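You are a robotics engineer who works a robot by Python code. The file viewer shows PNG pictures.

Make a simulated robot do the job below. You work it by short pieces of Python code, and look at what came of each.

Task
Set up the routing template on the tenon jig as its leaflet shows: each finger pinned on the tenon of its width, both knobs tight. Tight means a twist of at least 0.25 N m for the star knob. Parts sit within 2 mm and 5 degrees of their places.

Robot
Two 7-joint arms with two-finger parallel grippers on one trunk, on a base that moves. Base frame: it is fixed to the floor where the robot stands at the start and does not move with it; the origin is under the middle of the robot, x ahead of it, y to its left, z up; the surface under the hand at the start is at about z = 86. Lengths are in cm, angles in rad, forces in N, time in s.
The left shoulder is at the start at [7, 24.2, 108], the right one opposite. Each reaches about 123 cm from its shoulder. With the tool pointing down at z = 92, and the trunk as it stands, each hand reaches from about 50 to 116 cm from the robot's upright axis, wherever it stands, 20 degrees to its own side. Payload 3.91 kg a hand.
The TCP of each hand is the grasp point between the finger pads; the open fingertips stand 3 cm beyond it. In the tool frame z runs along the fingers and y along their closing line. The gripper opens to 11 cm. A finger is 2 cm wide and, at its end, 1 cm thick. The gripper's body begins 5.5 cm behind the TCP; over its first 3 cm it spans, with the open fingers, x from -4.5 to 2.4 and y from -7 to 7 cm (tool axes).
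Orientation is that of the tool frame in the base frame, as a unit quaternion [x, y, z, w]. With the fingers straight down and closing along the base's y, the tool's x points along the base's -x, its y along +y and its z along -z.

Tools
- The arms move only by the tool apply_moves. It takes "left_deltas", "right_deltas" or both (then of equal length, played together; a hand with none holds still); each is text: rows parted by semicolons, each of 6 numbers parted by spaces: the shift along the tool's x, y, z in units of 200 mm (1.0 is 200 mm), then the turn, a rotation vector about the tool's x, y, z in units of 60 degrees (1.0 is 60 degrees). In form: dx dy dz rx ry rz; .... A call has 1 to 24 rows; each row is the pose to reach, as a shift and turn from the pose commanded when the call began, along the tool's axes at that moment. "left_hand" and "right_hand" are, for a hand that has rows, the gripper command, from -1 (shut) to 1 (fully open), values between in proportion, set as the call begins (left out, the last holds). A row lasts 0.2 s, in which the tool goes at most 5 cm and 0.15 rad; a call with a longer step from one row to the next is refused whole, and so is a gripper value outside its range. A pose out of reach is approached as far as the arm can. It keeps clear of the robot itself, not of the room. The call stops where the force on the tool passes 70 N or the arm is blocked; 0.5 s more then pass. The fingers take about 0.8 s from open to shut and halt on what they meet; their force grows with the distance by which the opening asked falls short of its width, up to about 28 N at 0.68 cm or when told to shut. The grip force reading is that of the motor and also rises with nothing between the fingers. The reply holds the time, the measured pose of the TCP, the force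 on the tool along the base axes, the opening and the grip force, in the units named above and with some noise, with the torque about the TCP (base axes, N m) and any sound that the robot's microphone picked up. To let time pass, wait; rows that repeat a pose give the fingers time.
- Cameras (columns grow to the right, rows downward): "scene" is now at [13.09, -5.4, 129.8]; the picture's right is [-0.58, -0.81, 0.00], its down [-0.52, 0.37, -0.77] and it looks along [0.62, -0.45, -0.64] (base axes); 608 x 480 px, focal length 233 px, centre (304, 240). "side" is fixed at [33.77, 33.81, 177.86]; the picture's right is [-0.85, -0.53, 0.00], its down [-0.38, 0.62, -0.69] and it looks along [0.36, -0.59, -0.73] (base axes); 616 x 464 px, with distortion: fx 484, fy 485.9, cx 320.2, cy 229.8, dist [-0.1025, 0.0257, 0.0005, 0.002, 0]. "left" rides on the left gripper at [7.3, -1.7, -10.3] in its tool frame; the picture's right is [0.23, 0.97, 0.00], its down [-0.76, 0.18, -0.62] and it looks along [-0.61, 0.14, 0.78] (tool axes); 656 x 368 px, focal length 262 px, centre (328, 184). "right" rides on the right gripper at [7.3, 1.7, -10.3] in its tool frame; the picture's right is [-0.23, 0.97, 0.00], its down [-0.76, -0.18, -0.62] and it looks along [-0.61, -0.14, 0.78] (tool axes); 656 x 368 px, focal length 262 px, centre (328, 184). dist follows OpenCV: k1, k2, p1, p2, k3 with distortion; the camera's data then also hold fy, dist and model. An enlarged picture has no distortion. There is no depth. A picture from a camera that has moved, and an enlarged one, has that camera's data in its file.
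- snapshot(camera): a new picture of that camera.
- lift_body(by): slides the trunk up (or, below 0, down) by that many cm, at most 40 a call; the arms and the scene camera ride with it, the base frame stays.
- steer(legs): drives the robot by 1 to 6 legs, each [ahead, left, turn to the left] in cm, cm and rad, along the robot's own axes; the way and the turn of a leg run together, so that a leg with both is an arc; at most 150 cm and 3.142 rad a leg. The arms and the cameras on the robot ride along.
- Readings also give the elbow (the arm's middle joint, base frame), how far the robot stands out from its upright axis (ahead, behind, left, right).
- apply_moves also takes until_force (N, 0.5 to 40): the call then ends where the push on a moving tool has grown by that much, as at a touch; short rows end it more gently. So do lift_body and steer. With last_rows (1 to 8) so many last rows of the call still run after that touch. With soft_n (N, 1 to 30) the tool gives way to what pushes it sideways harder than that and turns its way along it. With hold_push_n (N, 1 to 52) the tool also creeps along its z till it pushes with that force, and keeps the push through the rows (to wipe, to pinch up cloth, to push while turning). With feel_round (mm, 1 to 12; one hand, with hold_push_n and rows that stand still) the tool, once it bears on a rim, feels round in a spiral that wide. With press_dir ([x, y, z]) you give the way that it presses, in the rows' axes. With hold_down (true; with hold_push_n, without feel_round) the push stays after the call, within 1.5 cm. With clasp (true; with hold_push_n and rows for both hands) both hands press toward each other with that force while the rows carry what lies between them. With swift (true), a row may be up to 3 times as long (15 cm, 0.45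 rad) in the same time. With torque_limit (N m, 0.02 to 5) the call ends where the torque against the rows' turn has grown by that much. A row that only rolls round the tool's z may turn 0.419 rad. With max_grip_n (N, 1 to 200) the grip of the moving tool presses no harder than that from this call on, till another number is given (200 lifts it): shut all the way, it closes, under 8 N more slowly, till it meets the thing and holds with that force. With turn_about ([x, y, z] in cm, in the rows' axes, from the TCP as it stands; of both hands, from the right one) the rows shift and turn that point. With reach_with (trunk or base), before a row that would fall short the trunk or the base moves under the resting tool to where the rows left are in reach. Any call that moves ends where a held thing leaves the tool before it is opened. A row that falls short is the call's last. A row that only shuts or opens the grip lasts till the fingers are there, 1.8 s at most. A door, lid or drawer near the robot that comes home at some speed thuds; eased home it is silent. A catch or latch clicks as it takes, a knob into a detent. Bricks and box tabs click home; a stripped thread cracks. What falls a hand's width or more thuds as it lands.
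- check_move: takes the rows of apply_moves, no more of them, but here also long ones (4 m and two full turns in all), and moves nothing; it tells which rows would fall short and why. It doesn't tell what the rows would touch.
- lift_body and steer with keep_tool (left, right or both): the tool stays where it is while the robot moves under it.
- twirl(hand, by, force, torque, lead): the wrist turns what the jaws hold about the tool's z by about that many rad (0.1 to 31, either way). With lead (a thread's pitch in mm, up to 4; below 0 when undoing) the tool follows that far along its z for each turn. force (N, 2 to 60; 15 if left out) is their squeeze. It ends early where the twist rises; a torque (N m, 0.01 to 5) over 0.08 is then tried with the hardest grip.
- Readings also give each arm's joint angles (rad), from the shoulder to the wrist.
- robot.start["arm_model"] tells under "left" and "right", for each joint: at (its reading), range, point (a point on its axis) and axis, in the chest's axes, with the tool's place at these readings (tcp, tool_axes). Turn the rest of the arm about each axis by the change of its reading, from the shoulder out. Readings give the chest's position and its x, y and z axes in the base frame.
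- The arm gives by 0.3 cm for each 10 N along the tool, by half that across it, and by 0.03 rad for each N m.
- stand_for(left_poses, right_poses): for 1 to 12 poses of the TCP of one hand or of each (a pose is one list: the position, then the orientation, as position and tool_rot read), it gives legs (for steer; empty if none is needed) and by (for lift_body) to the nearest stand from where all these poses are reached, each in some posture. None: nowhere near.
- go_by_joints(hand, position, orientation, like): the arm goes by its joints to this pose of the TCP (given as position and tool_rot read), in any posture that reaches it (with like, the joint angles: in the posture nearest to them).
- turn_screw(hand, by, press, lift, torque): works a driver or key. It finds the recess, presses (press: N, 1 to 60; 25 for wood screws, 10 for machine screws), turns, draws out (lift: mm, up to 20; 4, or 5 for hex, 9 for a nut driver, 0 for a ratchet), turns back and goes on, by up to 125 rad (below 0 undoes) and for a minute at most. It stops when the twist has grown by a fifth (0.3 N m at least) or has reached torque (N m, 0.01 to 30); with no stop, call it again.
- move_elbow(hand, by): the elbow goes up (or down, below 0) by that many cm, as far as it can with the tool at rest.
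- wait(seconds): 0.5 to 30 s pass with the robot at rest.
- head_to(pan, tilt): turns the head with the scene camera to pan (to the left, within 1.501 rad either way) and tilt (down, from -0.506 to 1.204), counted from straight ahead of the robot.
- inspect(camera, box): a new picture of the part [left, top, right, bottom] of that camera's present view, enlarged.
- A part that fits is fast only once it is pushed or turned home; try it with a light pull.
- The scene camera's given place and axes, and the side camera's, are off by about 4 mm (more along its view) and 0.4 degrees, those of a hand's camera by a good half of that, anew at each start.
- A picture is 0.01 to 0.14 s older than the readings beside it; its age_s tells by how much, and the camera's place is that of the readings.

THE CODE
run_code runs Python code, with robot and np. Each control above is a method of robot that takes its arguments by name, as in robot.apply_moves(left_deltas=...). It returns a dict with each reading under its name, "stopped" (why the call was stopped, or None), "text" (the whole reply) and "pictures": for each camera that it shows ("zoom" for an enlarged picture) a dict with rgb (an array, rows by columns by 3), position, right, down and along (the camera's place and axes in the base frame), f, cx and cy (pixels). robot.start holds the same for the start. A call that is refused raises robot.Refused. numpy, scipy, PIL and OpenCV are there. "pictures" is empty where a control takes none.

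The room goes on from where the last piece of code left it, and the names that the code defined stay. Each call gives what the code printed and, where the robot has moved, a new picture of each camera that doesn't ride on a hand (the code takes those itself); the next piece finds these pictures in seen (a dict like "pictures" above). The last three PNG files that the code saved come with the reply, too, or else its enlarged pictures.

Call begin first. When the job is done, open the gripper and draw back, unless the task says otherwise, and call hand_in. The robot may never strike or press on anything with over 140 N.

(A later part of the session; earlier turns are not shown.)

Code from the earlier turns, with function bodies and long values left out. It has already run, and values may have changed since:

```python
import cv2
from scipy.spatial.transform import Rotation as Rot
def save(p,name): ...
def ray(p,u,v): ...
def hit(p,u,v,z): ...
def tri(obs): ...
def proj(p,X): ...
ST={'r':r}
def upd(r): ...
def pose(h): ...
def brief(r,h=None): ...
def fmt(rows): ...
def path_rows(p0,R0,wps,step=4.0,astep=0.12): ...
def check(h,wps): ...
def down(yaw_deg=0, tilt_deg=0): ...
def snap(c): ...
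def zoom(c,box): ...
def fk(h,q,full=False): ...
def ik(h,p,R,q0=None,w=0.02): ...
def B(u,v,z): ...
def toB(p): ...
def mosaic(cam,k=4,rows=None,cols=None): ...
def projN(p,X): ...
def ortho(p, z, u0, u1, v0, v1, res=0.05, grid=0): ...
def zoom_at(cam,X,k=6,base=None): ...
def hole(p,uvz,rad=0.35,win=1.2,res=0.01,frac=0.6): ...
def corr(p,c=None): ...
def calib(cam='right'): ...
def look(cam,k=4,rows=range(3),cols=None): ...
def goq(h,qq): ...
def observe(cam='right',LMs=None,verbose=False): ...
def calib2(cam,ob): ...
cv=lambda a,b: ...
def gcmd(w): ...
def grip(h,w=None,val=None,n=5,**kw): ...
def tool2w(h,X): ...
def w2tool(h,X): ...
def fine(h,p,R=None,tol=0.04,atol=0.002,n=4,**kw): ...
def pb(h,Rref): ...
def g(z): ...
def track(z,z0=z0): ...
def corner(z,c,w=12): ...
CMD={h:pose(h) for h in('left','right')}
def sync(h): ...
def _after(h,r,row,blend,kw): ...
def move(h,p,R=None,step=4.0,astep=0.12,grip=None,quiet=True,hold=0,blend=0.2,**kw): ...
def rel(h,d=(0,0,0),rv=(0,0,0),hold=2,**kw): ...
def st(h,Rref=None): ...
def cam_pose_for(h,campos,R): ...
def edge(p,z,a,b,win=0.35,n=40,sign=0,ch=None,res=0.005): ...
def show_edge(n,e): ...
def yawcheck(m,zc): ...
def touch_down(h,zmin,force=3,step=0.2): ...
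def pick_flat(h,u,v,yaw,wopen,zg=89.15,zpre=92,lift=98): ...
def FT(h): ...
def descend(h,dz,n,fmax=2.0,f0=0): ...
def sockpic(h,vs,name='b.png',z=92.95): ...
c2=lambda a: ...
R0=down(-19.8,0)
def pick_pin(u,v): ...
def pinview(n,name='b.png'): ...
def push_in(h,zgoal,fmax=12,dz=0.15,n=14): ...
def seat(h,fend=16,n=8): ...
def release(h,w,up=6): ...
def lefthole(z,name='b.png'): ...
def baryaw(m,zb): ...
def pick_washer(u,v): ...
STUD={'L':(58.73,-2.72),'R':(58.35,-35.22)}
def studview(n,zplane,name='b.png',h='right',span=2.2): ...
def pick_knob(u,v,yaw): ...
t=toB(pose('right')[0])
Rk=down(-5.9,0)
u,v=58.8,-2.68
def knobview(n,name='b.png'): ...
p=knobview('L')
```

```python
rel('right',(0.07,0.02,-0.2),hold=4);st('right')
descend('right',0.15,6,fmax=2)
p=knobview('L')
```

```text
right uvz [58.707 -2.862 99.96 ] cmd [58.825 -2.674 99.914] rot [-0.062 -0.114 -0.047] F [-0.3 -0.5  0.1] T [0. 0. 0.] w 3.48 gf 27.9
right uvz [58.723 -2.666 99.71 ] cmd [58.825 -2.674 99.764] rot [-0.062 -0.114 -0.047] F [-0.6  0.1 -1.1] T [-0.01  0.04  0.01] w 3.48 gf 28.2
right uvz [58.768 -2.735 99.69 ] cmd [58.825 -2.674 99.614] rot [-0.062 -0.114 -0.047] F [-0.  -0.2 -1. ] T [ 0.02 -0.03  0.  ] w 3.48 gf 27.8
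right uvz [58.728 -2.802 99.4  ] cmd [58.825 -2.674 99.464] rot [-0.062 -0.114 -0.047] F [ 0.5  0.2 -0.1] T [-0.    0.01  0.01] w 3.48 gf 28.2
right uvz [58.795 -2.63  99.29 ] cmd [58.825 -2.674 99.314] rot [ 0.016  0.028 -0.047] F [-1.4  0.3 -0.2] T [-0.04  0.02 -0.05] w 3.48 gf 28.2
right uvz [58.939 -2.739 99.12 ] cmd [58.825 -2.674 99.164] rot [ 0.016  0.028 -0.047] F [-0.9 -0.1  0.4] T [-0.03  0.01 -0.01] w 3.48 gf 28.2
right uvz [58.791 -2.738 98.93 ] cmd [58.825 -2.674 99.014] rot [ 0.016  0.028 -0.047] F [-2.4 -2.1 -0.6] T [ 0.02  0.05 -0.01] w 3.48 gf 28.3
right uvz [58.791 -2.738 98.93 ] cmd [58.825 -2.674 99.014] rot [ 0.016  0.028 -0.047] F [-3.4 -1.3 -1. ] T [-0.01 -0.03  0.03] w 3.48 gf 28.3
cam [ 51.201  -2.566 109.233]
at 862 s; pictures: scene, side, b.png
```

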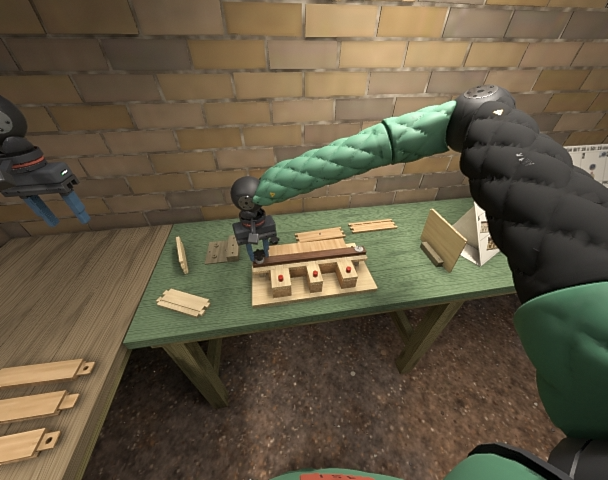

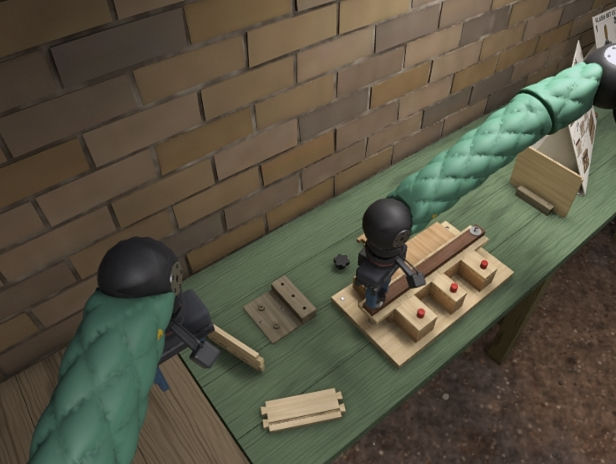

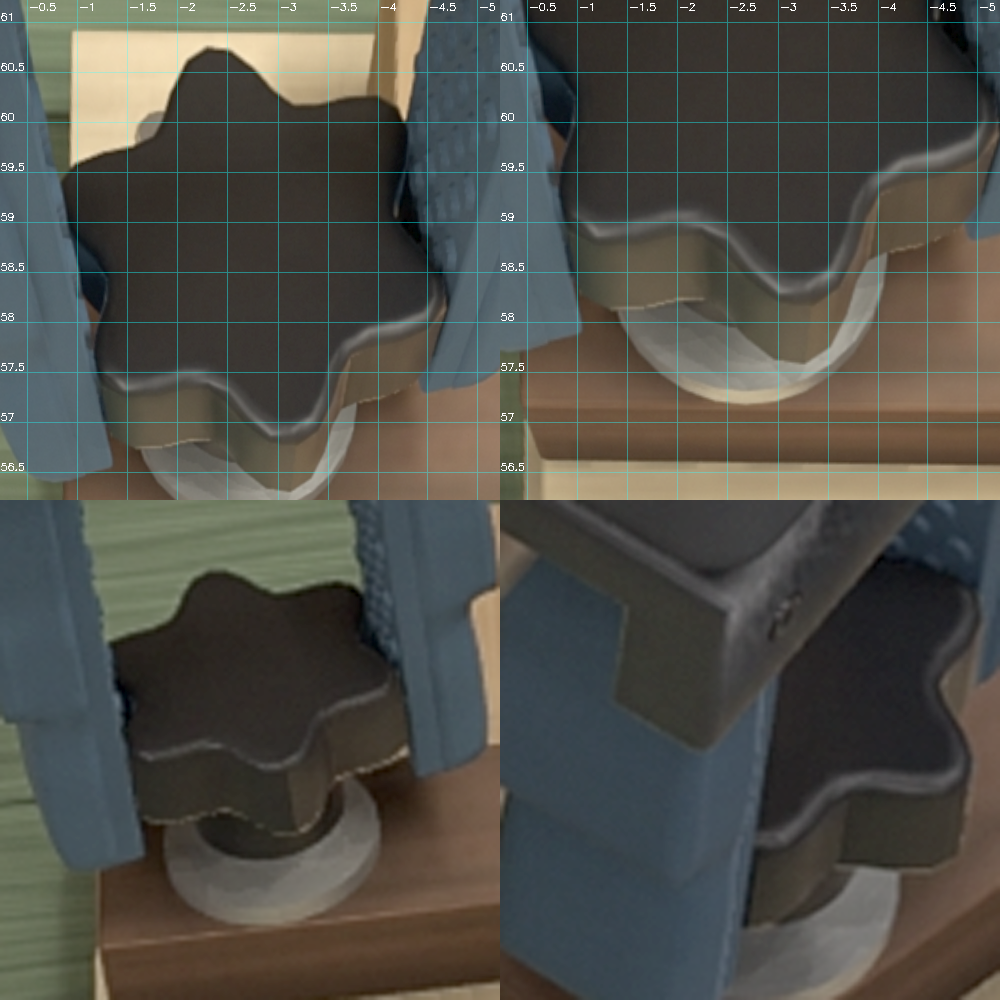

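```python
rel('right',(-0.05,-0.03,0),hold=4);st('right')
descend('right',0.1,4,fmax=3)
p=knobview('L')
```

```text
right uvz [58.791 -2.738 98.93 ] cmd [58.775 -2.704 99.014] rot [-0.062 -0.114 -0.047] F [-0.3 -1.2 -2.5] T [-0.04 -0.    0.  ] w 3.48 gf 27.9
right uvz [58.791 -2.738 98.93 ] cmd [58.775 -2.704 98.914] rot [-0.062 -0.114 -0.047] F [ 1.  -0.8 -2.2] T [0.   0.   0.01] w 3.48 gf 28.2
right uvz [58.781 -2.741 98.93 ] cmd [58.775 -2.704 98.814] rot [-0.062 -0.114 -0.047] F [ 3.6 -1.4  2.6] T [0.   0.   0.03] w 3.48 gf 28.0
right uvz [58.784 -2.751 98.93 ] cmd [58.775 -2.704 98.714] rot [-0.062 -0.114 -0.047] F [0.6 1.8 4.9] T [0.   0.02 0.02] w 3.48 gf 27.6
right uvz [58.784 -2.751 98.93 ] cmd [58.775 -2.704 98.714] rot [-0.062 -0.114 -0.047] F [-0.1  0.9  5.4] T [-0.01  0.01 -0.01] w 3.48 gf 28.0
cam [ 51.176  -2.585 109.223]
at 867 s; pictures: scene, side, b.png
```

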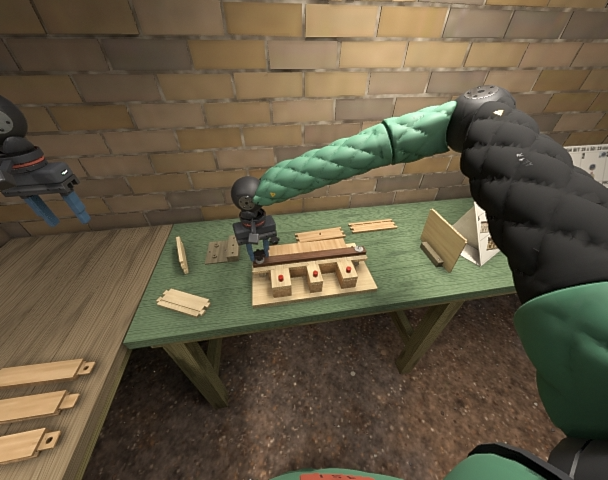

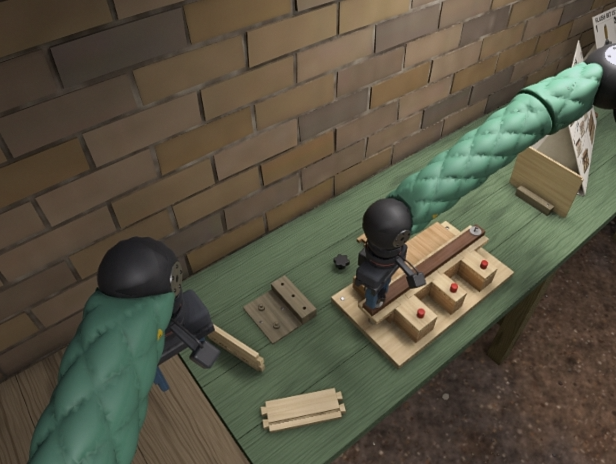

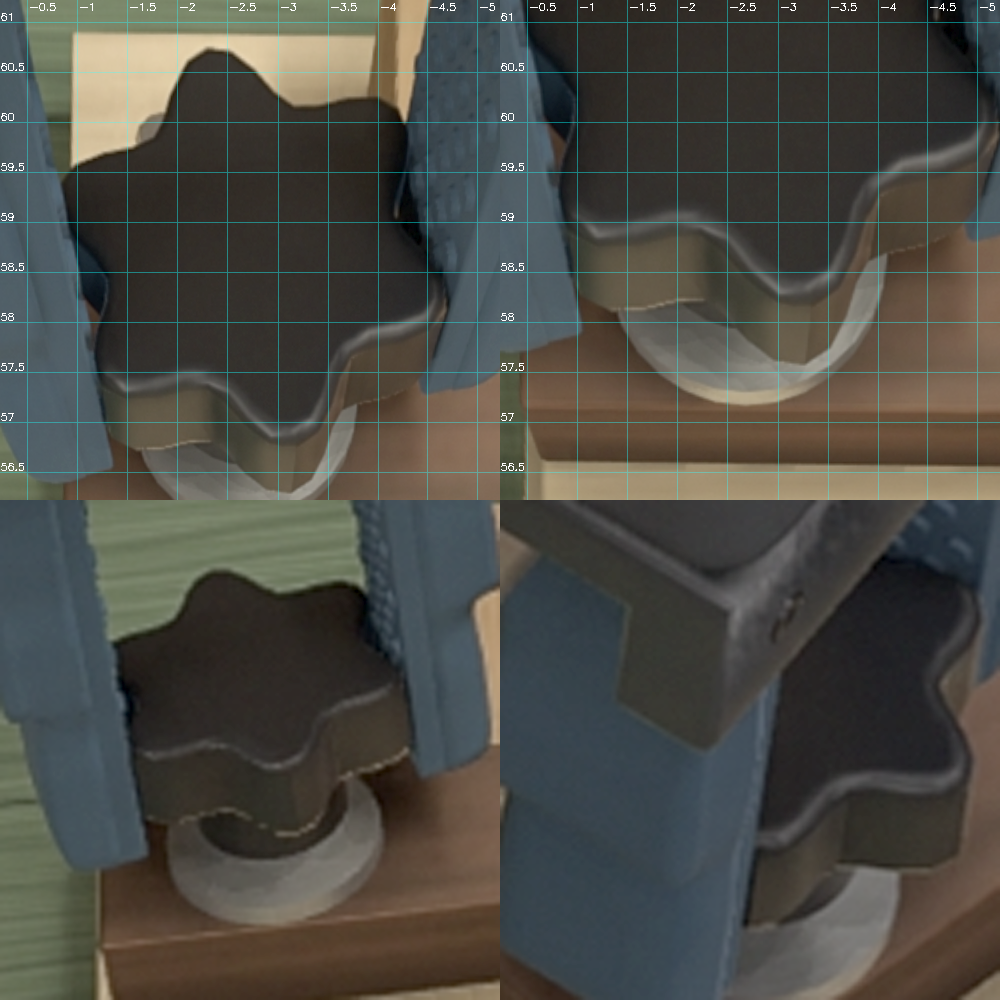

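```python
def turn(h,deg,pitch=0.125,astep=0.2,hold=3,**kw):
    p0,R0_=CMD[h];a=np.radians(deg);n=max(1,int(np.ceil(abs(a)/astep)))
    rows=[np.array([0,0,pitch*(a*(i+1)/n)/(2*np.pi)/20,0,0,a*(i+1)/n/(np.pi/3)]) for i in range(n)]
    rows=(rows+[rows[-1]]*hold)[:24]
    r=upd(robot.apply_moves(**{h+'_deltas':fmt(rows)},**kw))
    if r['stopped']: CMD[h]=(p0,pose(h)[1]);print('STOP',r['stopped'])
    else: CMD[h]=(p0+R0_.apply(rows[-1][:3]*20),R0_*Rot.from_rotvec(rows[-1][3:]*np.pi/3))
    known=('clock','left_','right_','trunk travel','robot x','stands out','chest','head pan','at ','right joints','stopped')
    for l in r['text'].split('\n'):
        if not l.startswith(known): print('  >>',l)
    return r
def yaw_of(h):
    x=-pose(h)[1].apply([1,0,0]);return np.degrees(np.arctan2(x[1],x[0]))
for i in range(4):
    r=turn('right',60,torque_limit=0.3);print('yaw %.1f j7 %.2f'%(yaw_of('right'),r['right_joint angles'][6]),end=' ');st('right')
    if r['stopped']: break
save(zoom_at('scene',B(58.7,-2.7,96),k=6),'a.png')
```

```text
yaw -65.9 j7 -0.90 right uvz [58.784 -2.751 98.91 ] cmd [58.775 -2.704 98.693] rot [-0.177 -0.278 -0.006] F [ 2.1 -2.6  7.4] T [-0.03 -0.02  0.02] w 3.48 gf 27.8
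yaw -125.8 j7 0.13 right uvz [58.775 -2.754 98.89 ] cmd [58.775 -2.704 98.672] rot [-0.064 -0.054  0.067] F [ 3.5 -1.6  5.9] T [-0.28  0.07 -0.01] w 3.48 gf 28.6
yaw 174.0 j7 1.17 right uvz [58.805 -2.839 98.87 ] cmd [58.775 -2.704 98.652] rot [ 0.094  0.17  -0.047] F [-0.3  0.3  8.5] T [ 0.04 -0.05  0.02] w 3.48 gf 28.4
yaw 114.1 j7 2.19 right uvz [58.798 -2.82  98.85 ] cmd [58.775 -2.704 98.631] rot [-0.096  0.056 -0.006] F [-2.  -2.9  7.3] T [-0.03  0.01  0.06] w 3.48 gf 29.0
at 875 s; pictures: scene, side, a.png
```

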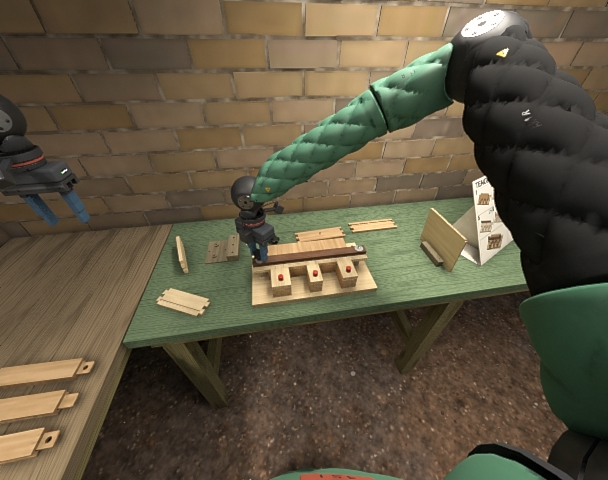

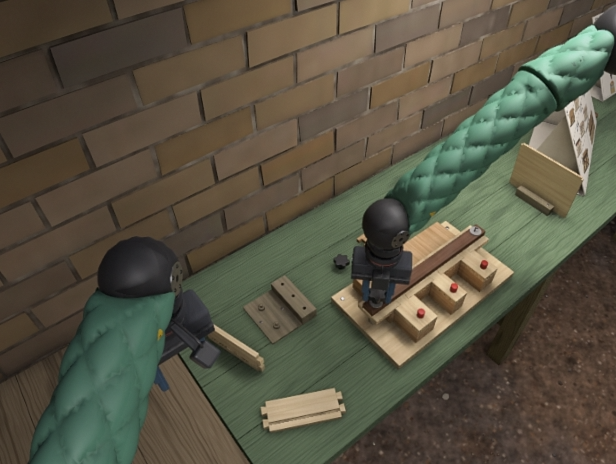

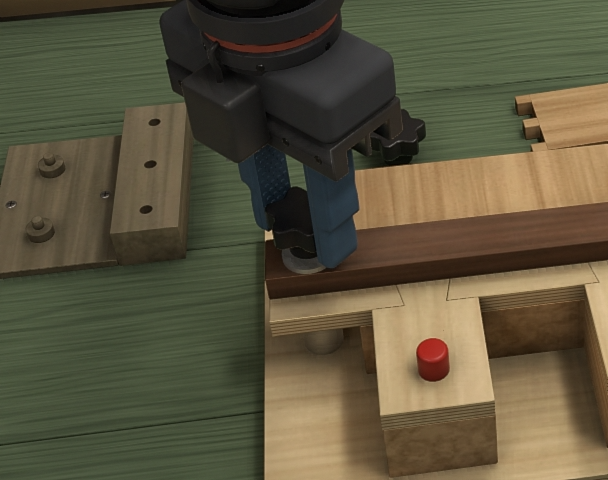

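```python
def regrip(h,back=240):
    p,R=CMD[h];q=p.copy();q[2]=pose(h)[0][2];move(h,q,R,hold=2,blend=0)
    grip(h,w=5.2,n=4)
    turn(h,-back,pitch=0,astep=0.3,hold=2)
    grip(h,w=4.2,n=3);grip(h,val=-1,n=5)
    print('regrip',end=' ');st(h)
def screw(h,strokes=6,tl=0.2):
    for s in range(strokes):
        regrip(h)
        for i in range(2):
            r=turn(h,120,torque_limit=tl,astep=0.15);print('yaw %.1f j7 %.2f'%(yaw_of(h),r[h+'_joint angles'][6]),end=' ');st(h)
            if r['stopped'] or abs(FT(h)[1][2])>tl: return True
    return False
print(screw('right',6))
save(zoom_at('scene',B(58.7,-2.7,96),k=6),'a.png')
```

```text
regrip right uvz [58.75  -2.742 98.82 ] cmd [58.775 -2.704 98.85 ] rot [-0.016  0.138  0.067] F [-0.6 -1.6  1.4] T [ 0.07 -0.05  0.05] w 3.48 gf 28.1
yaw -126.0 j7 0.14 right uvz [58.784 -2.719 98.78 ] cmd [58.775 -2.704 98.808] rot [ 0.181 -0.13  -0.087] F [1.9 3.1 1. ] T [ 0.04 -0.06  0.03] w 3.48 gf 28.1
yaw 113.8 j7 2.21 right uvz [58.728 -2.802 98.59 ] cmd [58.775 -2.704 98.767] rot [-0.012 -0.083 -0.261] F [ 4.3  0.8 -0.3] T [0.02 0.02 0.09] w 3.48 gf 27.5
regrip right uvz [58.768 -2.704 98.7  ] cmd [58.775 -2.704 98.59 ] rot [-0.016  0.138  0.067] F [ 0.2 -0.7  1.5] T [ 0.   -0.03  0.02] w 3.51 gf 28.3
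yaw -126.0 j7 0.14 right uvz [58.749 -2.71  98.66 ] cmd [58.775 -2.704 98.548] rot [-0.064 -0.054 -0.087] F [-0.1 -3.   1.4] T [ 0.03 -0.02  0.  ] w 3.51 gf 28.4
yaw 114.0 j7 2.20 right uvz [58.826 -2.779 98.64 ] cmd [58.775 -2.704 98.507] rot [ 0.016  0.028 -0.102] F [ 2.9 -1.3  0.5] T [0.01 0.01 0.01] w 3.51 gf 28.3
regrip right uvz [58.683 -2.733 98.7  ] cmd [58.775 -2.704 98.64 ] rot [ 0.346  0.125 -0.047] F [ 0.2 -0.   1.2] T [0.02 0.01 0.03] w 3.49 gf 27.8
yaw -126.3 j7 0.15 right uvz [58.832 -2.766 98.76 ] cmd [58.775 -2.704 98.598] rot [-0.06  -0.216 -0.343] F [2.3 2.9 1.3] T [ 0.02 -0.07  0.07] w 3.49 gf 28.1
yaw 113.7 j7 2.21 right uvz [58.782 -2.805 98.57 ] cmd [58.775 -2.704 98.557] rot [-0.261 -0.14  -0.419] F [3.  0.6 1.8] T [-0.24  0.02  0.08] w 3.49 gf 28.1
regrip right uvz [58.781 -2.71  98.43 ] cmd [58.775 -2.704 98.57 ] rot [0.345 0.125 0.296] F [ 0.9 -1.6  0.5] T [ 0.   -0.01  0.  ] w 3.48 gf 28.0
yaw -126.2 j7 0.14 right uvz [58.784 -2.688 98.39 ] cmd [58.775 -2.704 98.528] rot [ 0.019 -0.134 -0.241] F [0.9 2.4 0.2] T [ 0.05 -0.02  0.01] w 3.48 gf 27.6
yaw 114.0 j7 2.21 right uvz [58.758 -2.887 98.31 ] cmd [58.775 -2.704 98.487] rot [-0.18   0.194 -0.102] F [ 1.1 -1.5  0.4] T [-0.03  0.01 -0.04] w 3.48 gf 27.4
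regrip right uvz [58.733 -2.695 98.33 ] cmd [58.775 -2.704 98.31 ] rot [ 0.048 -0.082  0.181] F [-0.7 -1.2 -1.4] T [ 0.03 -0.05 -0.02] w 3.51 gf 27.8
yaw -126.1 j7 0.14 right uvz [58.787 -2.729 98.3  ] cmd [58.775 -2.704 98.268] rot [ 0.174  0.194 -0.189] F [1.5 3.  0.5] T [0.06 0.23 0.01] w 3.49 gf 28.0
yaw 113.9 j7 2.21 right uvz [58.795 -2.811 98.27 ] cmd [58.775 -2.704 98.227] rot [ 0.295 -0.276 -0.165] F [ 4.8 -1.6  0.5] T [ 0.07 -0.07  0.08] w 3.49 gf 27.9
regrip right uvz [58.777 -2.637 98.29 ] cmd [58.775 -2.704 98.27 ] rot [ 0.158 -0.05  -0.276] F [ 0.3 -1.3 -0.2] T [-0.01 -0.08  0.  ] w 3.48 gf 28.0
STOP stopped in row 14 (right hand): the torque grew by the amount asked; the commanded pose is now the measured one
yaw -107.2 j7 -0.18 right uvz [58.679 -2.66  98.31 ] cmd [58.775 -2.704 98.27 ] rot [0. 0. 0.] F [-1.2  0.1  0.1] T [-0.01 -0.03 -0.08] w 3.48 gf 27.9
True
at 963 s; pictures: scene, side, a.png
```

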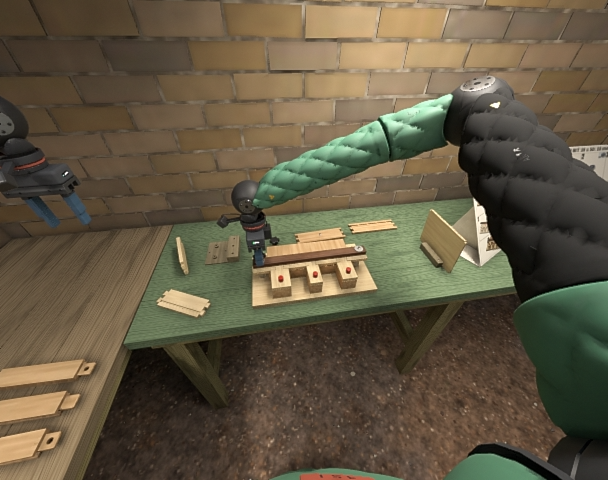

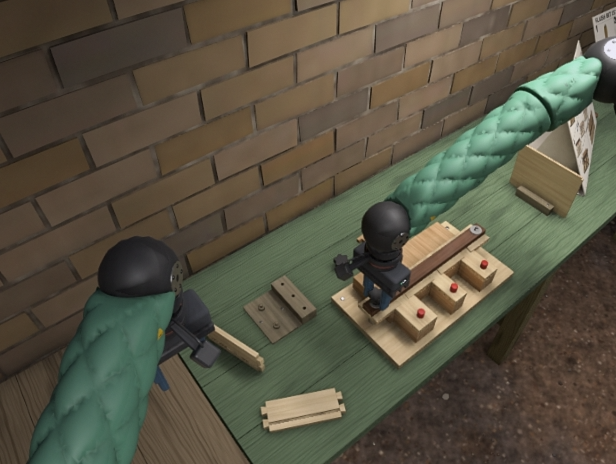

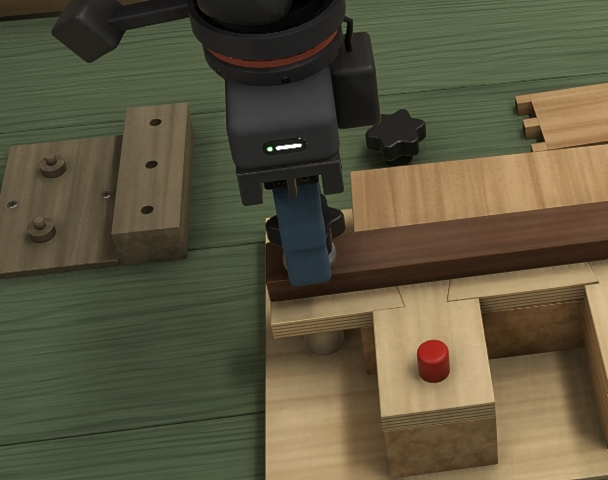

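```python
def tighten(h,goal=0.45,step=3,n=20):
    for i in range(n):
        r=turn(h,step,hold=5);F,T=FT(h)
        print('yaw %.1f'%yaw_of(h),'Tz %.2f'%T[2],'F',F.round(1),'w',r[h+'_gripper_width'],'gf',r[h+'_gripper_force'])
        if T[2]>=goal or r['stopped']: return True
    return False
tighten('right',0.45,3,16)
r=upd(robot.wait(seconds=1));st('right')
```

```text
yaw -110.2 Tz 0.09 F [-0.3 -3.1  2.2] w 3.48 gf 27.2
yaw -112.8 Tz 0.10 F [-0.1  0.3  1. ] w 3.48 gf 28.2
yaw -115.9 Tz 0.11 F [1.6 4.7 0.7] w 3.48 gf 27.9
yaw -118.9 Tz 0.07 F [2.4 3.6 0.7] w 3.48 gf 27.6
yaw -122.1 Tz 0.04 F [ 0.1 -1.5  0.4] w 3.48 gf 27.9
yaw -125.0 Tz 0.07 F [ 0.1 -1.1  2.5] w 3.48 gf 27.8
yaw -127.9 Tz 0.11 F [ 3.6 -0.7  0. ] w 3.48 gf 27.7
yaw -131.1 Tz 0.09 F [ 0.8 -1.4 -0.6] w 3.48 gf 28.1
yaw -133.9 Tz 0.09 F [ 3.5 -2.2 -0.4] w 3.48 gf 28.0
yaw -136.8 Tz 0.11 F [ 0.6 -1.2  1.3] w 3.48 gf 27.8
yaw -139.8 Tz 0.10 F [ 0.1 -1.2 -0.6] w 3.48 gf 27.8
yaw -142.8 Tz 0.08 F [ 0.1 -2.   1.9] w 3.48 gf 28.4
yaw -146.0 Tz 0.11 F [-1.2 -1.5  0.6] w 3.48 gf 27.8
yaw -148.8 Tz 0.12 F [-0.2 -1.2  2.5] w 3.48 gf 27.8
yaw -151.8 Tz 0.17 F [-0.2 -1.5  0.4] w 3.48 gf 27.9
yaw -155.0 Tz 0.12 F [ 3.4 -1.3 -1.1] w 3.48 gf 28.3
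right uvz [58.739 -2.682 98.29 ] cmd [58.775 -2.704 98.253] rot [-0.254 -0.186  0.068] F [ 3.5 -1.2 -0.9] T [ 0.04 -0.04  0.12] w 3.48 gf 28.5
at 985 s; pictures: scene, side
```

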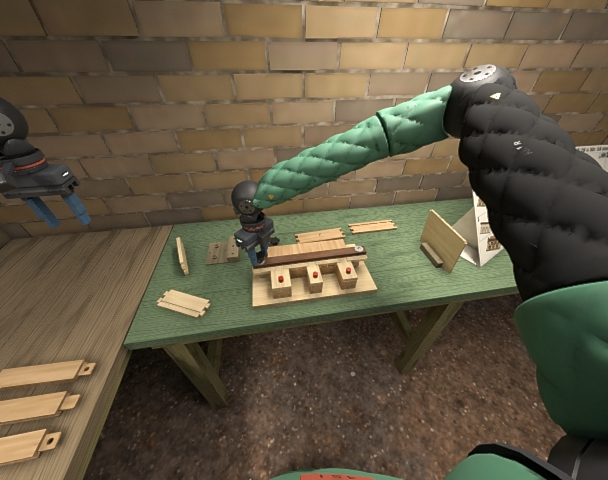

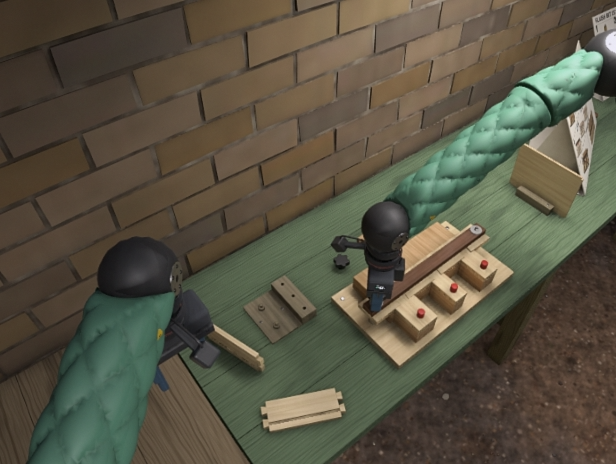

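```python
tighten('right',0.42,10,11)
r=upd(robot.wait(seconds=1));st('right');print(r['right_joint angles'])
```

```text
yaw -164.8 Tz 0.13 F [ 3.9 -1.7  0.3] w 3.48 gf 27.4
yaw -173.9 Tz 0.75 F [ 4.  -2.6  0.2] w 3.64 gf 27.8
right uvz [58.872 -2.667 98.24 ] cmd [58.775 -2.704 98.246] rot [-0.447 -0.263  1.206] F [ 3.7 -1.2 -0.3] T [-0.03 -0.03  0.7 ] w 3.66 gf 28.3
[1.88, 0.34, -2.086, 1.897, -1.412, 1.101, 0.977]
at 988 s; pictures: scene, side
```

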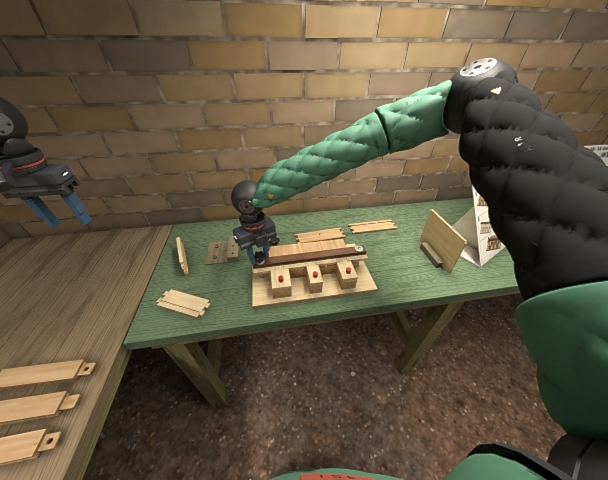

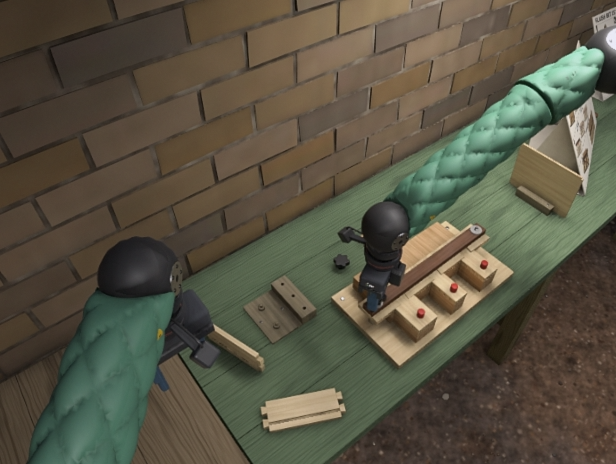

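```python
print(ST['r']['text'][-400:])
grip('right',w=5.4,n=5);st('right')
rel('right',(0,0,3),step=1);rel('right',(0,0,5),step=2.5)
save(zoom_at('scene',B(58.7,-2.7,96),k=6),'a.png')
move('right',B(68,-8,106),down(-90,0))
move('right',B(76,-8,102),R0,hold=2)
mK2=look('right',rows=range(2),cols=[1,2])
save(ortho(mK2,88.4,69,80,-13.5,-2.5,0.02,1),'b.png')
```

```text
28.3
right_joint angles: [1.88, 0.34, -2.086, 1.897, -1.412, 1.101, 0.977]
right_elbow: [28.82, -59.55, 140.06]
trunk travel left (down, up): [-70.4, 23.6]
robot x, y, heading: [-10.59, -2.54, -0.366]
stands out: [77.5, 27.0, 84.3, 47.5]
chest position: [-9.25, -2.69, 125.89]
chest axes: [[0.9351, -0.3543, -0.0095], [0.3542, 0.9351, -0.0033], [0.01, -0.0003, 0.9999]]
head pan, tilt: [-0.152, 0.7]
right uvz [58.884 -2.642 98.2  ] cmd [58.775 -2.704 98.246] rot [-0.447 -0.263  1.206] F [-0.  -0.2 -0.1] T [-0.02 -0.01 -0.04] w 5.44 gf 0.1
at 999 s; pictures: scene, side, a.png, b.png
```

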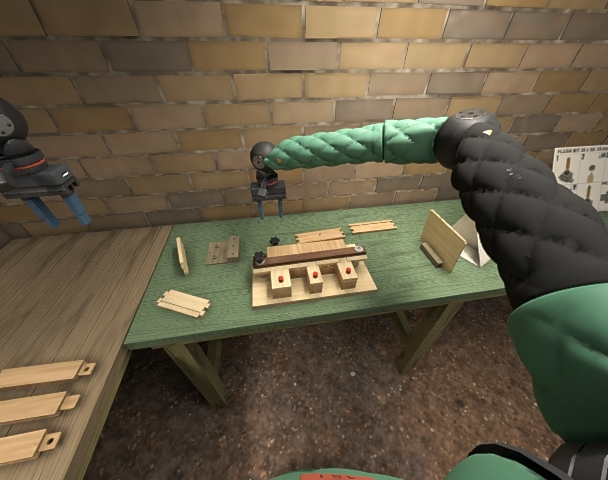

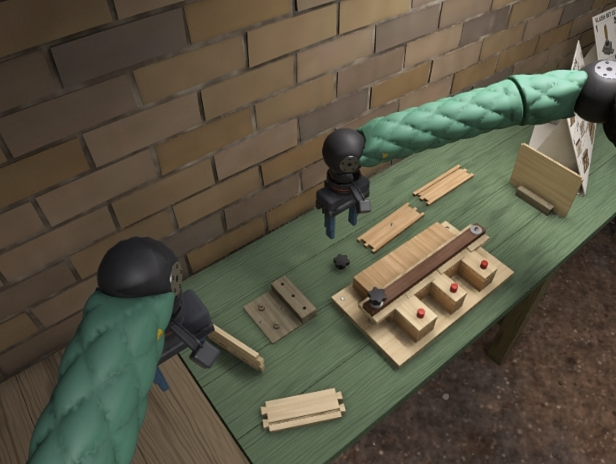

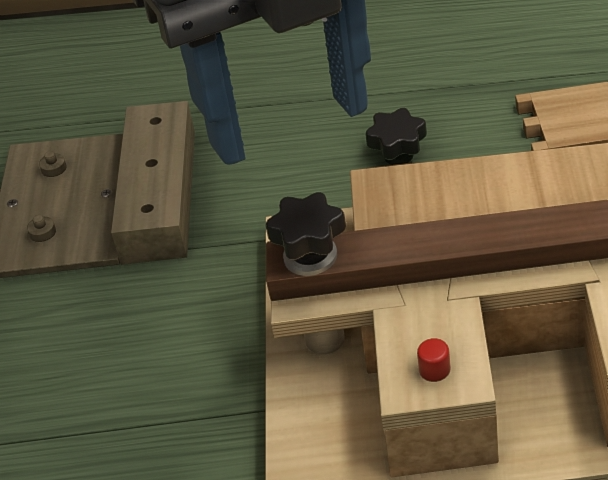

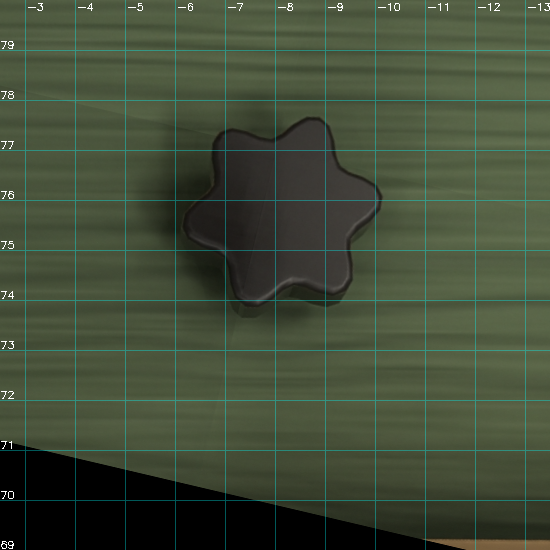

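```python
ok=pick_knob(75.78,-8.15,-39.9)
if ok:
    Rk=down(-19.8,0)
    move('right',B(74,-10,105),down(-39.9,0),step=2.5)
    u,v=58.43,-35.15
    move('right',B(u,v,105),Rk,step=3)
    move('right',B(u,v,100.1),Rk,step=1,hold=3)
    p=knobview('R')
```

```text
right uvz [75.781 -8.014 92.68 ] cmd [75.78  -8.123 92.616] rot [ 0.     0.    -0.069] F [ 0.3 -0.3  0.9] T [-0.02  0.02 -0.04] w 5.44 gf 0.0
no touch right uvz [75.681 -8.154 89.52 ] cmd [75.78  -8.123 89.6  ] rot [ 0.     0.    -0.069] F [-0.3 -0.4 -0.5] T [0.   0.   0.01] w 5.44 gf 0.0
right uvz [75.669 -8.148 89.57 ] cmd [75.78 -8.15 89.6 ] rot [ 0.    -0.    -0.086] F [-0.  -0.2  0. ] T [ 0.01 -0.01  0.01] w 5.44 gf 0.1
right uvz [75.72  -8.173 89.62 ] cmd [75.78 -8.15 89.6 ] rot [ 0.001  0.115 -0.086] F [-0.8  0.9  0.1] T [0.01 0.   0.01] w 3.48 gf 28.1
right uvz [75.815 -8.203 97.02 ] cmd [75.787 -8.161 97.004] rot [ 0.001  0.092 -0.069] F [-0.1 -0.3 -0.3] T [-0.03  0.01  0.  ] w 3.48 gf 28.1
right uvz [ 58.428 -35.267  99.96 ] cmd [ 58.43  -35.173 100.072] rot [ 0.076  0.105 -0.008] F [ 0.1  0.  -0.3] T [0.01 0.   0.01] w 3.48 gf 27.6
cam [ 51.232 -33.331 110.353]
at 1019 s; pictures: scene, side, b.png
```

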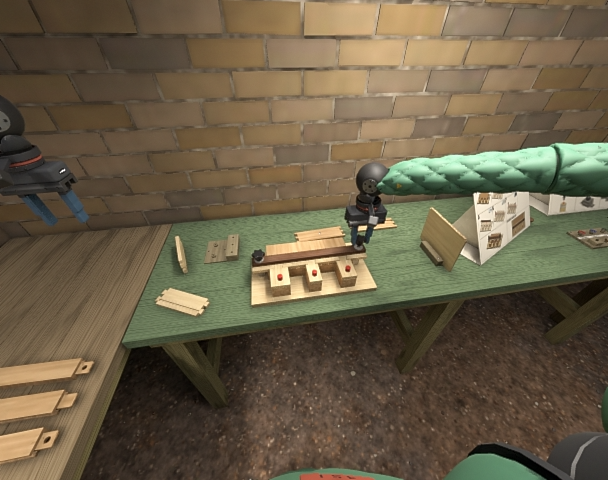

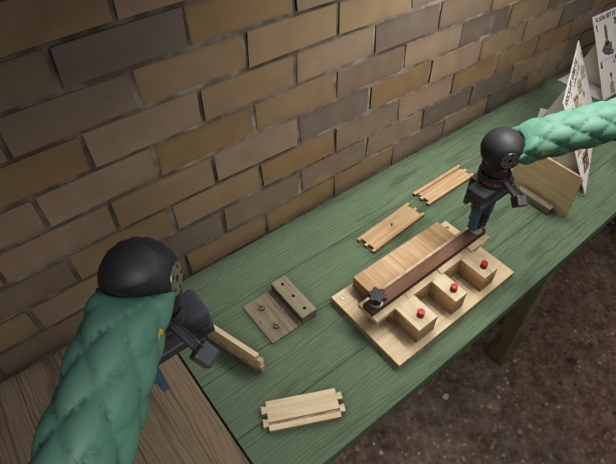

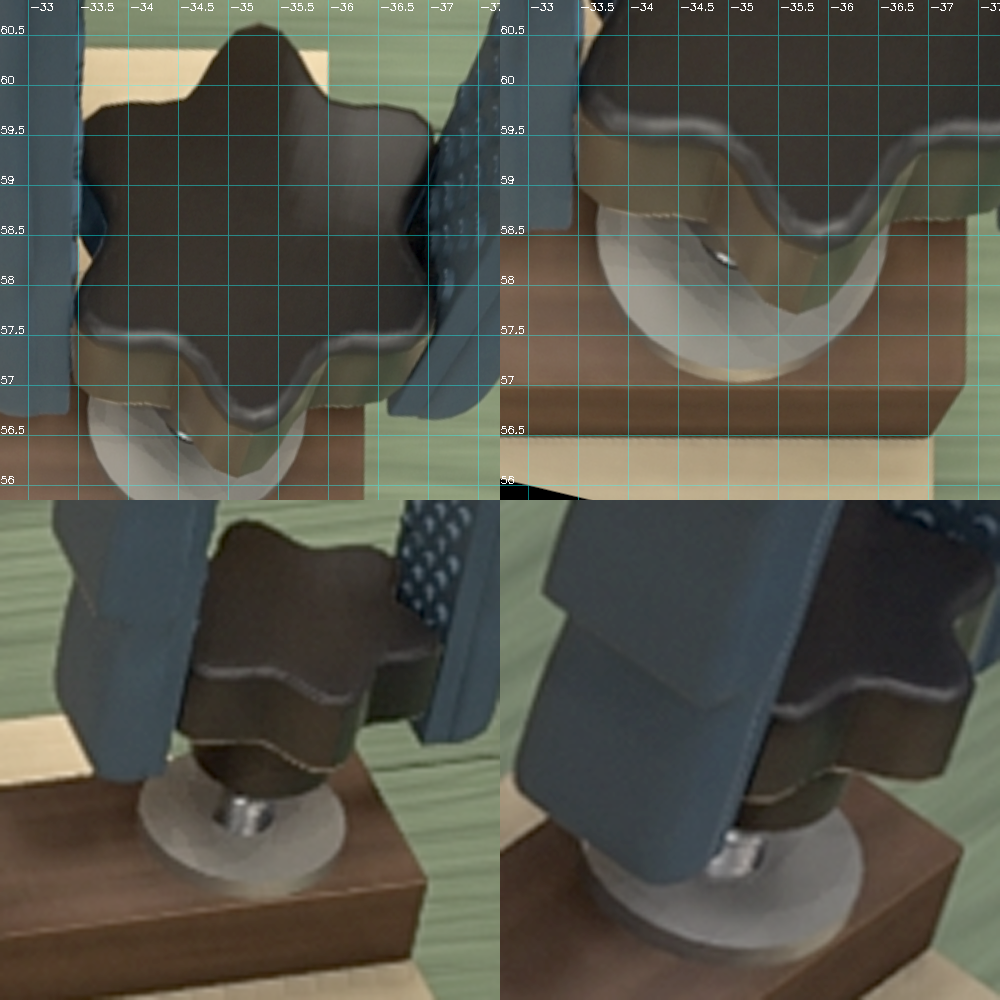

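```python
rel('right',(0.0,0.06,-0.2),hold=4);st('right')
descend('right',0.15,10,fmax=3)
p=knobview('R')
```

```text
right uvz [ 58.527 -35.126  99.86 ] cmd [ 58.43  -35.113  99.872] rot [ 0.076  0.105 -0.008] F [-0.9  0.4 -0.4] T [-0.03  0.04 -0.02] w 3.48 gf 27.4
right uvz [ 58.49  -35.171  99.74 ] cmd [ 58.43  -35.113  99.722] rot [ 0.076  0.105 -0.008] F [0.8 0.3 0. ] T [ 0.02 -0.02 -0.01] w 3.48 gf 28.0
right uvz [ 58.53  -35.316  99.56 ] cmd [ 58.43  -35.113  99.572] rot [ 0.076  0.105 -0.008] F [-0.8 -0.1  1.2] T [0.02 0.03 0.  ] w 3.48 gf 27.6
right uvz [ 58.462 -35.181  99.38 ] cmd [ 58.43  -35.113  99.422] rot [0.057 0.218 0.218] F [-2.8 -0.5  1.2] T [ 0.03  0.13 -0.02] w 3.48 gf 28.0
right uvz [ 58.557 -35.211  99.36 ] cmd [ 58.43  -35.113  99.272] rot [0.039 0.332 0.218] F [-3.7 -0.   1.4] T [-0.01  0.11  0.  ] w 3.48 gf 27.8
right uvz [ 58.582 -35.16   99.14 ] cmd [ 58.43  -35.113  99.122] rot [0.039 0.332 0.218] F [-4.   0.4  0.6] T [0.02 0.1  0.03] w 3.48 gf 27.9
right uvz [ 58.546 -35.088  98.77 ] cmd [ 58.43  -35.113  98.972] rot [0.057 0.218 0.218] F [-2.6 -0.5  0.9] T [ 0.02  0.04 -0.01] w 3.48 gf 28.0
right uvz [ 58.546 -35.088  98.77 ] cmd [ 58.43  -35.113  98.822] rot [0.057 0.218 0.218] F [-3.4 -0.6  2.7] T [-0.02  0.11  0.01] w 3.48 gf 27.8
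right uvz [ 58.546 -35.088  98.77 ] cmd [ 58.43  -35.113  98.672] rot [0.057 0.218 0.218] F [-3.8 -1.   4.9] T [-0.    0.09 -0.02] w 3.48 gf 27.8
right uvz [ 58.546 -35.088  98.77 ] cmd [ 58.43  -35.113  98.672] rot [0.057 0.218 0.218] F [-3.1 -0.9  4.7] T [ 0.    0.14 -0.01] w 3.48 gf 27.5
cam [ 51.306 -33.21  109.442]
at 1030 s; pictures: scene, side, b.png
```

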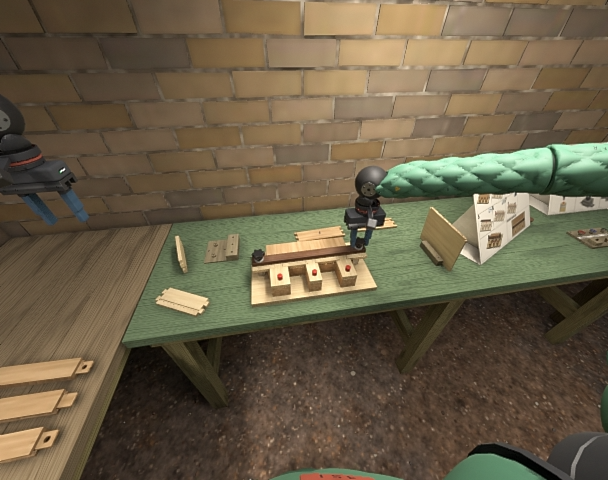

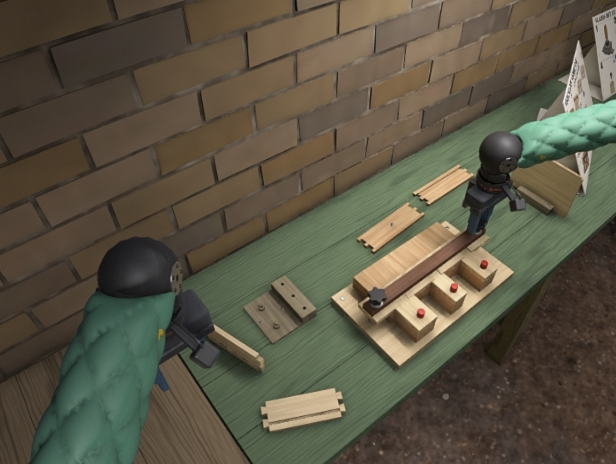

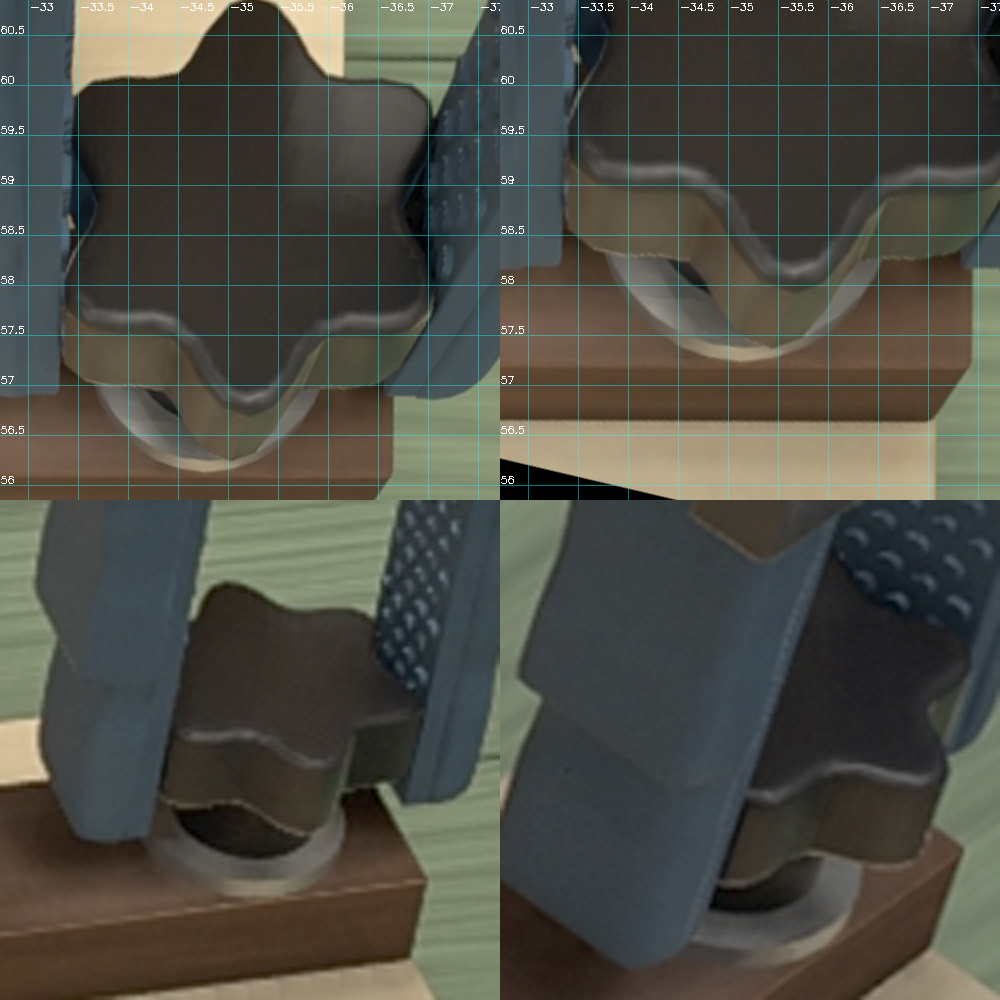

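```python
rel('right',(-0.07,-0.02,0),hold=4);st('right')
stop=False
for i in range(4):
    r=turn('right',60,torque_limit=0.3);print('yaw %.1f j7 %.2f'%(yaw_of('right'),r['right_joint angles'][6]),end=' ');st('right')
    if r['stopped']: stop=True;break
if not stop: print(screw('right',6))
save(zoom_at('scene',B(58.4,-35.2,96),k=6),'a.png')
```

```text
right uvz [ 58.546 -35.088  98.77 ] cmd [ 58.36  -35.133  98.672] rot [0.076 0.105 0.218] F [-0.7  1.9  7.4] T [-0.    0.06 -0.02] w 3.48 gf 28.1
yaw -79.3 j7 -1.08 right uvz [ 58.53  -35.104  98.75 ] cmd [ 58.36  -35.133  98.651] rot [-0.019 -0.026  0.514] F [-2.2 -0.9  8. ] T [0.08 0.02 0.03] w 3.48 gf 28.4
yaw -139.4 j7 -0.03 right uvz [ 58.508 -35.101  98.72 ] cmd [ 58.36  -35.133  98.63 ] rot [-0.107 -0.099  0.405] F [-6.1 -5.2  8.2] T [-0.04  0.1   0.  ] w 3.48 gf 28.1
yaw 160.5 j7 1.02 right uvz [ 58.392 -35.194  98.91 ] cmd [ 58.36  -35.133  98.61 ] rot [-0.037  0.087  0.35 ] F [-6.2 -0.1  7.8] T [0.04 0.04 0.06] w 3.48 gf 28.0
yaw 100.9 j7 2.06 right uvz [ 58.408 -35.178  98.89 ] cmd [ 58.36  -35.133  98.589] rot [-0.019 -0.026  0.675] F [-6.5 -1.3  5.9] T [0.05 0.07 0.06] w 3.48 gf 28.2
regrip right uvz [ 58.481 -35.174  98.84 ] cmd [ 58.36  -35.133  98.89 ] rot [-0.151  0.068  0.105] F [0.7 2.9 0.3] T [ 0.02 -0.03  0.02] w 3.48 gf 28.6
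yaw -139.9 j7 -0.03 right uvz [ 58.314 -35.243  98.92 ] cmd [ 58.36  -35.133  98.848] rot [-0.003  0.135 -0.065] F [-2.2 -0.3  1.4] T [0.03 0.13 0.05] w 3.48 gf 28.2
yaw 100.3 j7 2.07 right uvz [ 58.329 -35.227  98.79 ] cmd [ 58.36  -35.133  98.807] rot [ 0.195 -0.107  0.103] F [-4.   0.6  0.4] T [ 0.06 -0.1   0.07] w 3.48 gf 28.5
regrip right uvz [ 58.467 -35.105  98.66 ] cmd [ 58.36  -35.133  98.79 ] rot [-0.019 -0.026 -0.008] F [0.2 0.7 0.7] T [-0.15 -0.01 -0.02] w 3.48 gf 27.3
yaw -140.0 j7 -0.02 right uvz [ 58.453 -35.279  98.66 ] cmd [ 58.36  -35.133  98.748] rot [-0.092  0.062 -0.212] F [-1.3 -4.9  0.2] T [ 0.01 -0.03  0.  ] w 3.48 gf 27.9
yaw 100.3 j7 2.06 right uvz [ 58.374 -34.989  98.65 ] cmd [ 58.359 -35.133  98.707] rot [0.169 0.147 0.103] F [-3.1  4.6 -0.6] T [ 0.03 -0.03  0.1 ] w 3.48 gf 27.9
regrip right uvz [ 58.375 -35.084  98.75 ] cmd [ 58.359 -35.133  98.65 ] rot [-0.132 -0.045  0.218] F [-0.6 -0.2  0.1] T [-0.04 -0.   -0.02] w 3.52 gf 27.5
yaw -140.0 j7 -0.03 right uvz [ 58.417 -35.143  98.7  ] cmd [ 58.359 -35.133  98.608] rot [-0.003  0.135 -0.212] F [-0.6 -4.1  3. ] T [0.07 0.23 0.07] w 3.52 gf 28.0
yaw 100.1 j7 2.07 right uvz [ 58.419 -35.09   98.66 ] cmd [ 58.359 -35.133  98.567] rot [ 0.129  0.04  -0.059] F [-3.9 -3.   1.6] T [-0.   -0.05  0.07] w 3.52 gf 28.0
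regrip right uvz [ 58.546 -35.088  98.51 ] cmd [ 58.359 -35.133  98.66 ] rot [ 0.113 -0.121 -0.008] F [ 0.6 -0.2  0.1] T [0.06 0.   0.01] w 3.49 gf 27.8
yaw -139.8 j7 -0.03 right uvz [ 58.398 -35.182  98.64 ] cmd [ 58.359 -35.133  98.618] rot [-0.341  0.006  0.042] F [-4.8 -2.6  0.6] T [ 0.02 -0.05  0.05] w 3.49 gf 28.2
yaw 100.1 j7 2.07 right uvz [ 58.324 -35.059  98.44 ] cmd [ 58.359 -35.133  98.577] rot [-0.126  0.014 -0.058] F [-2.5  0.8  0.2] T [0.07 0.18 0.04] w 3.49 gf 28.0
regrip right uvz [ 58.506 -35.187  98.44 ] cmd [ 58.359 -35.133  98.44 ] rot [ 0.113 -0.121 -0.008] F [ 0.3 -0.8  1.6] T [ 0.01 -0.05  0.  ] w 3.51 gf 27.5
yaw -139.7 j7 -0.03 right uvz [ 58.437 -35.263  98.46 ] cmd [ 58.359 -35.133  98.398] rot [-0.269 -0.083  0.15 ] F [-5.1 -3.3  2.2] T [ 0.04 -0.06  0.07] w 3.51 gf 28.2
yaw 100.4 j7 2.06 right uvz [ 58.354 -34.964  98.37 ] cmd [ 58.359 -35.133  98.357] rot [0.022 0.081 0.191] F [-3.8  1.8  3.3] T [-0.02 -0.01  0.07] w 3.51 gf 28.0
regrip right uvz [ 58.462 -35.181  98.41 ] cmd [ 58.359 -35.133  98.37 ] rot [-0.132 -0.045  0.218] F [ 0.2 -1.  -0.5] T [0.01 0.   0.02] w 3.47 gf 28.2
STOP stopped in row 3 (right hand): the torque grew by the amount asked; the commanded pose is now the measured one
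yaw -26.8 j7 -2.00 right uvz [ 58.462 -35.181  98.41 ] cmd [ 58.359 -35.133  98.37 ] rot [0. 0. 0.] F [-0.3 -0.   0.6] T [ 0.04 -0.07 -0.14] w 3.47 gf 27.7
True
at 1127 s; pictures: scene, side, a.png
```

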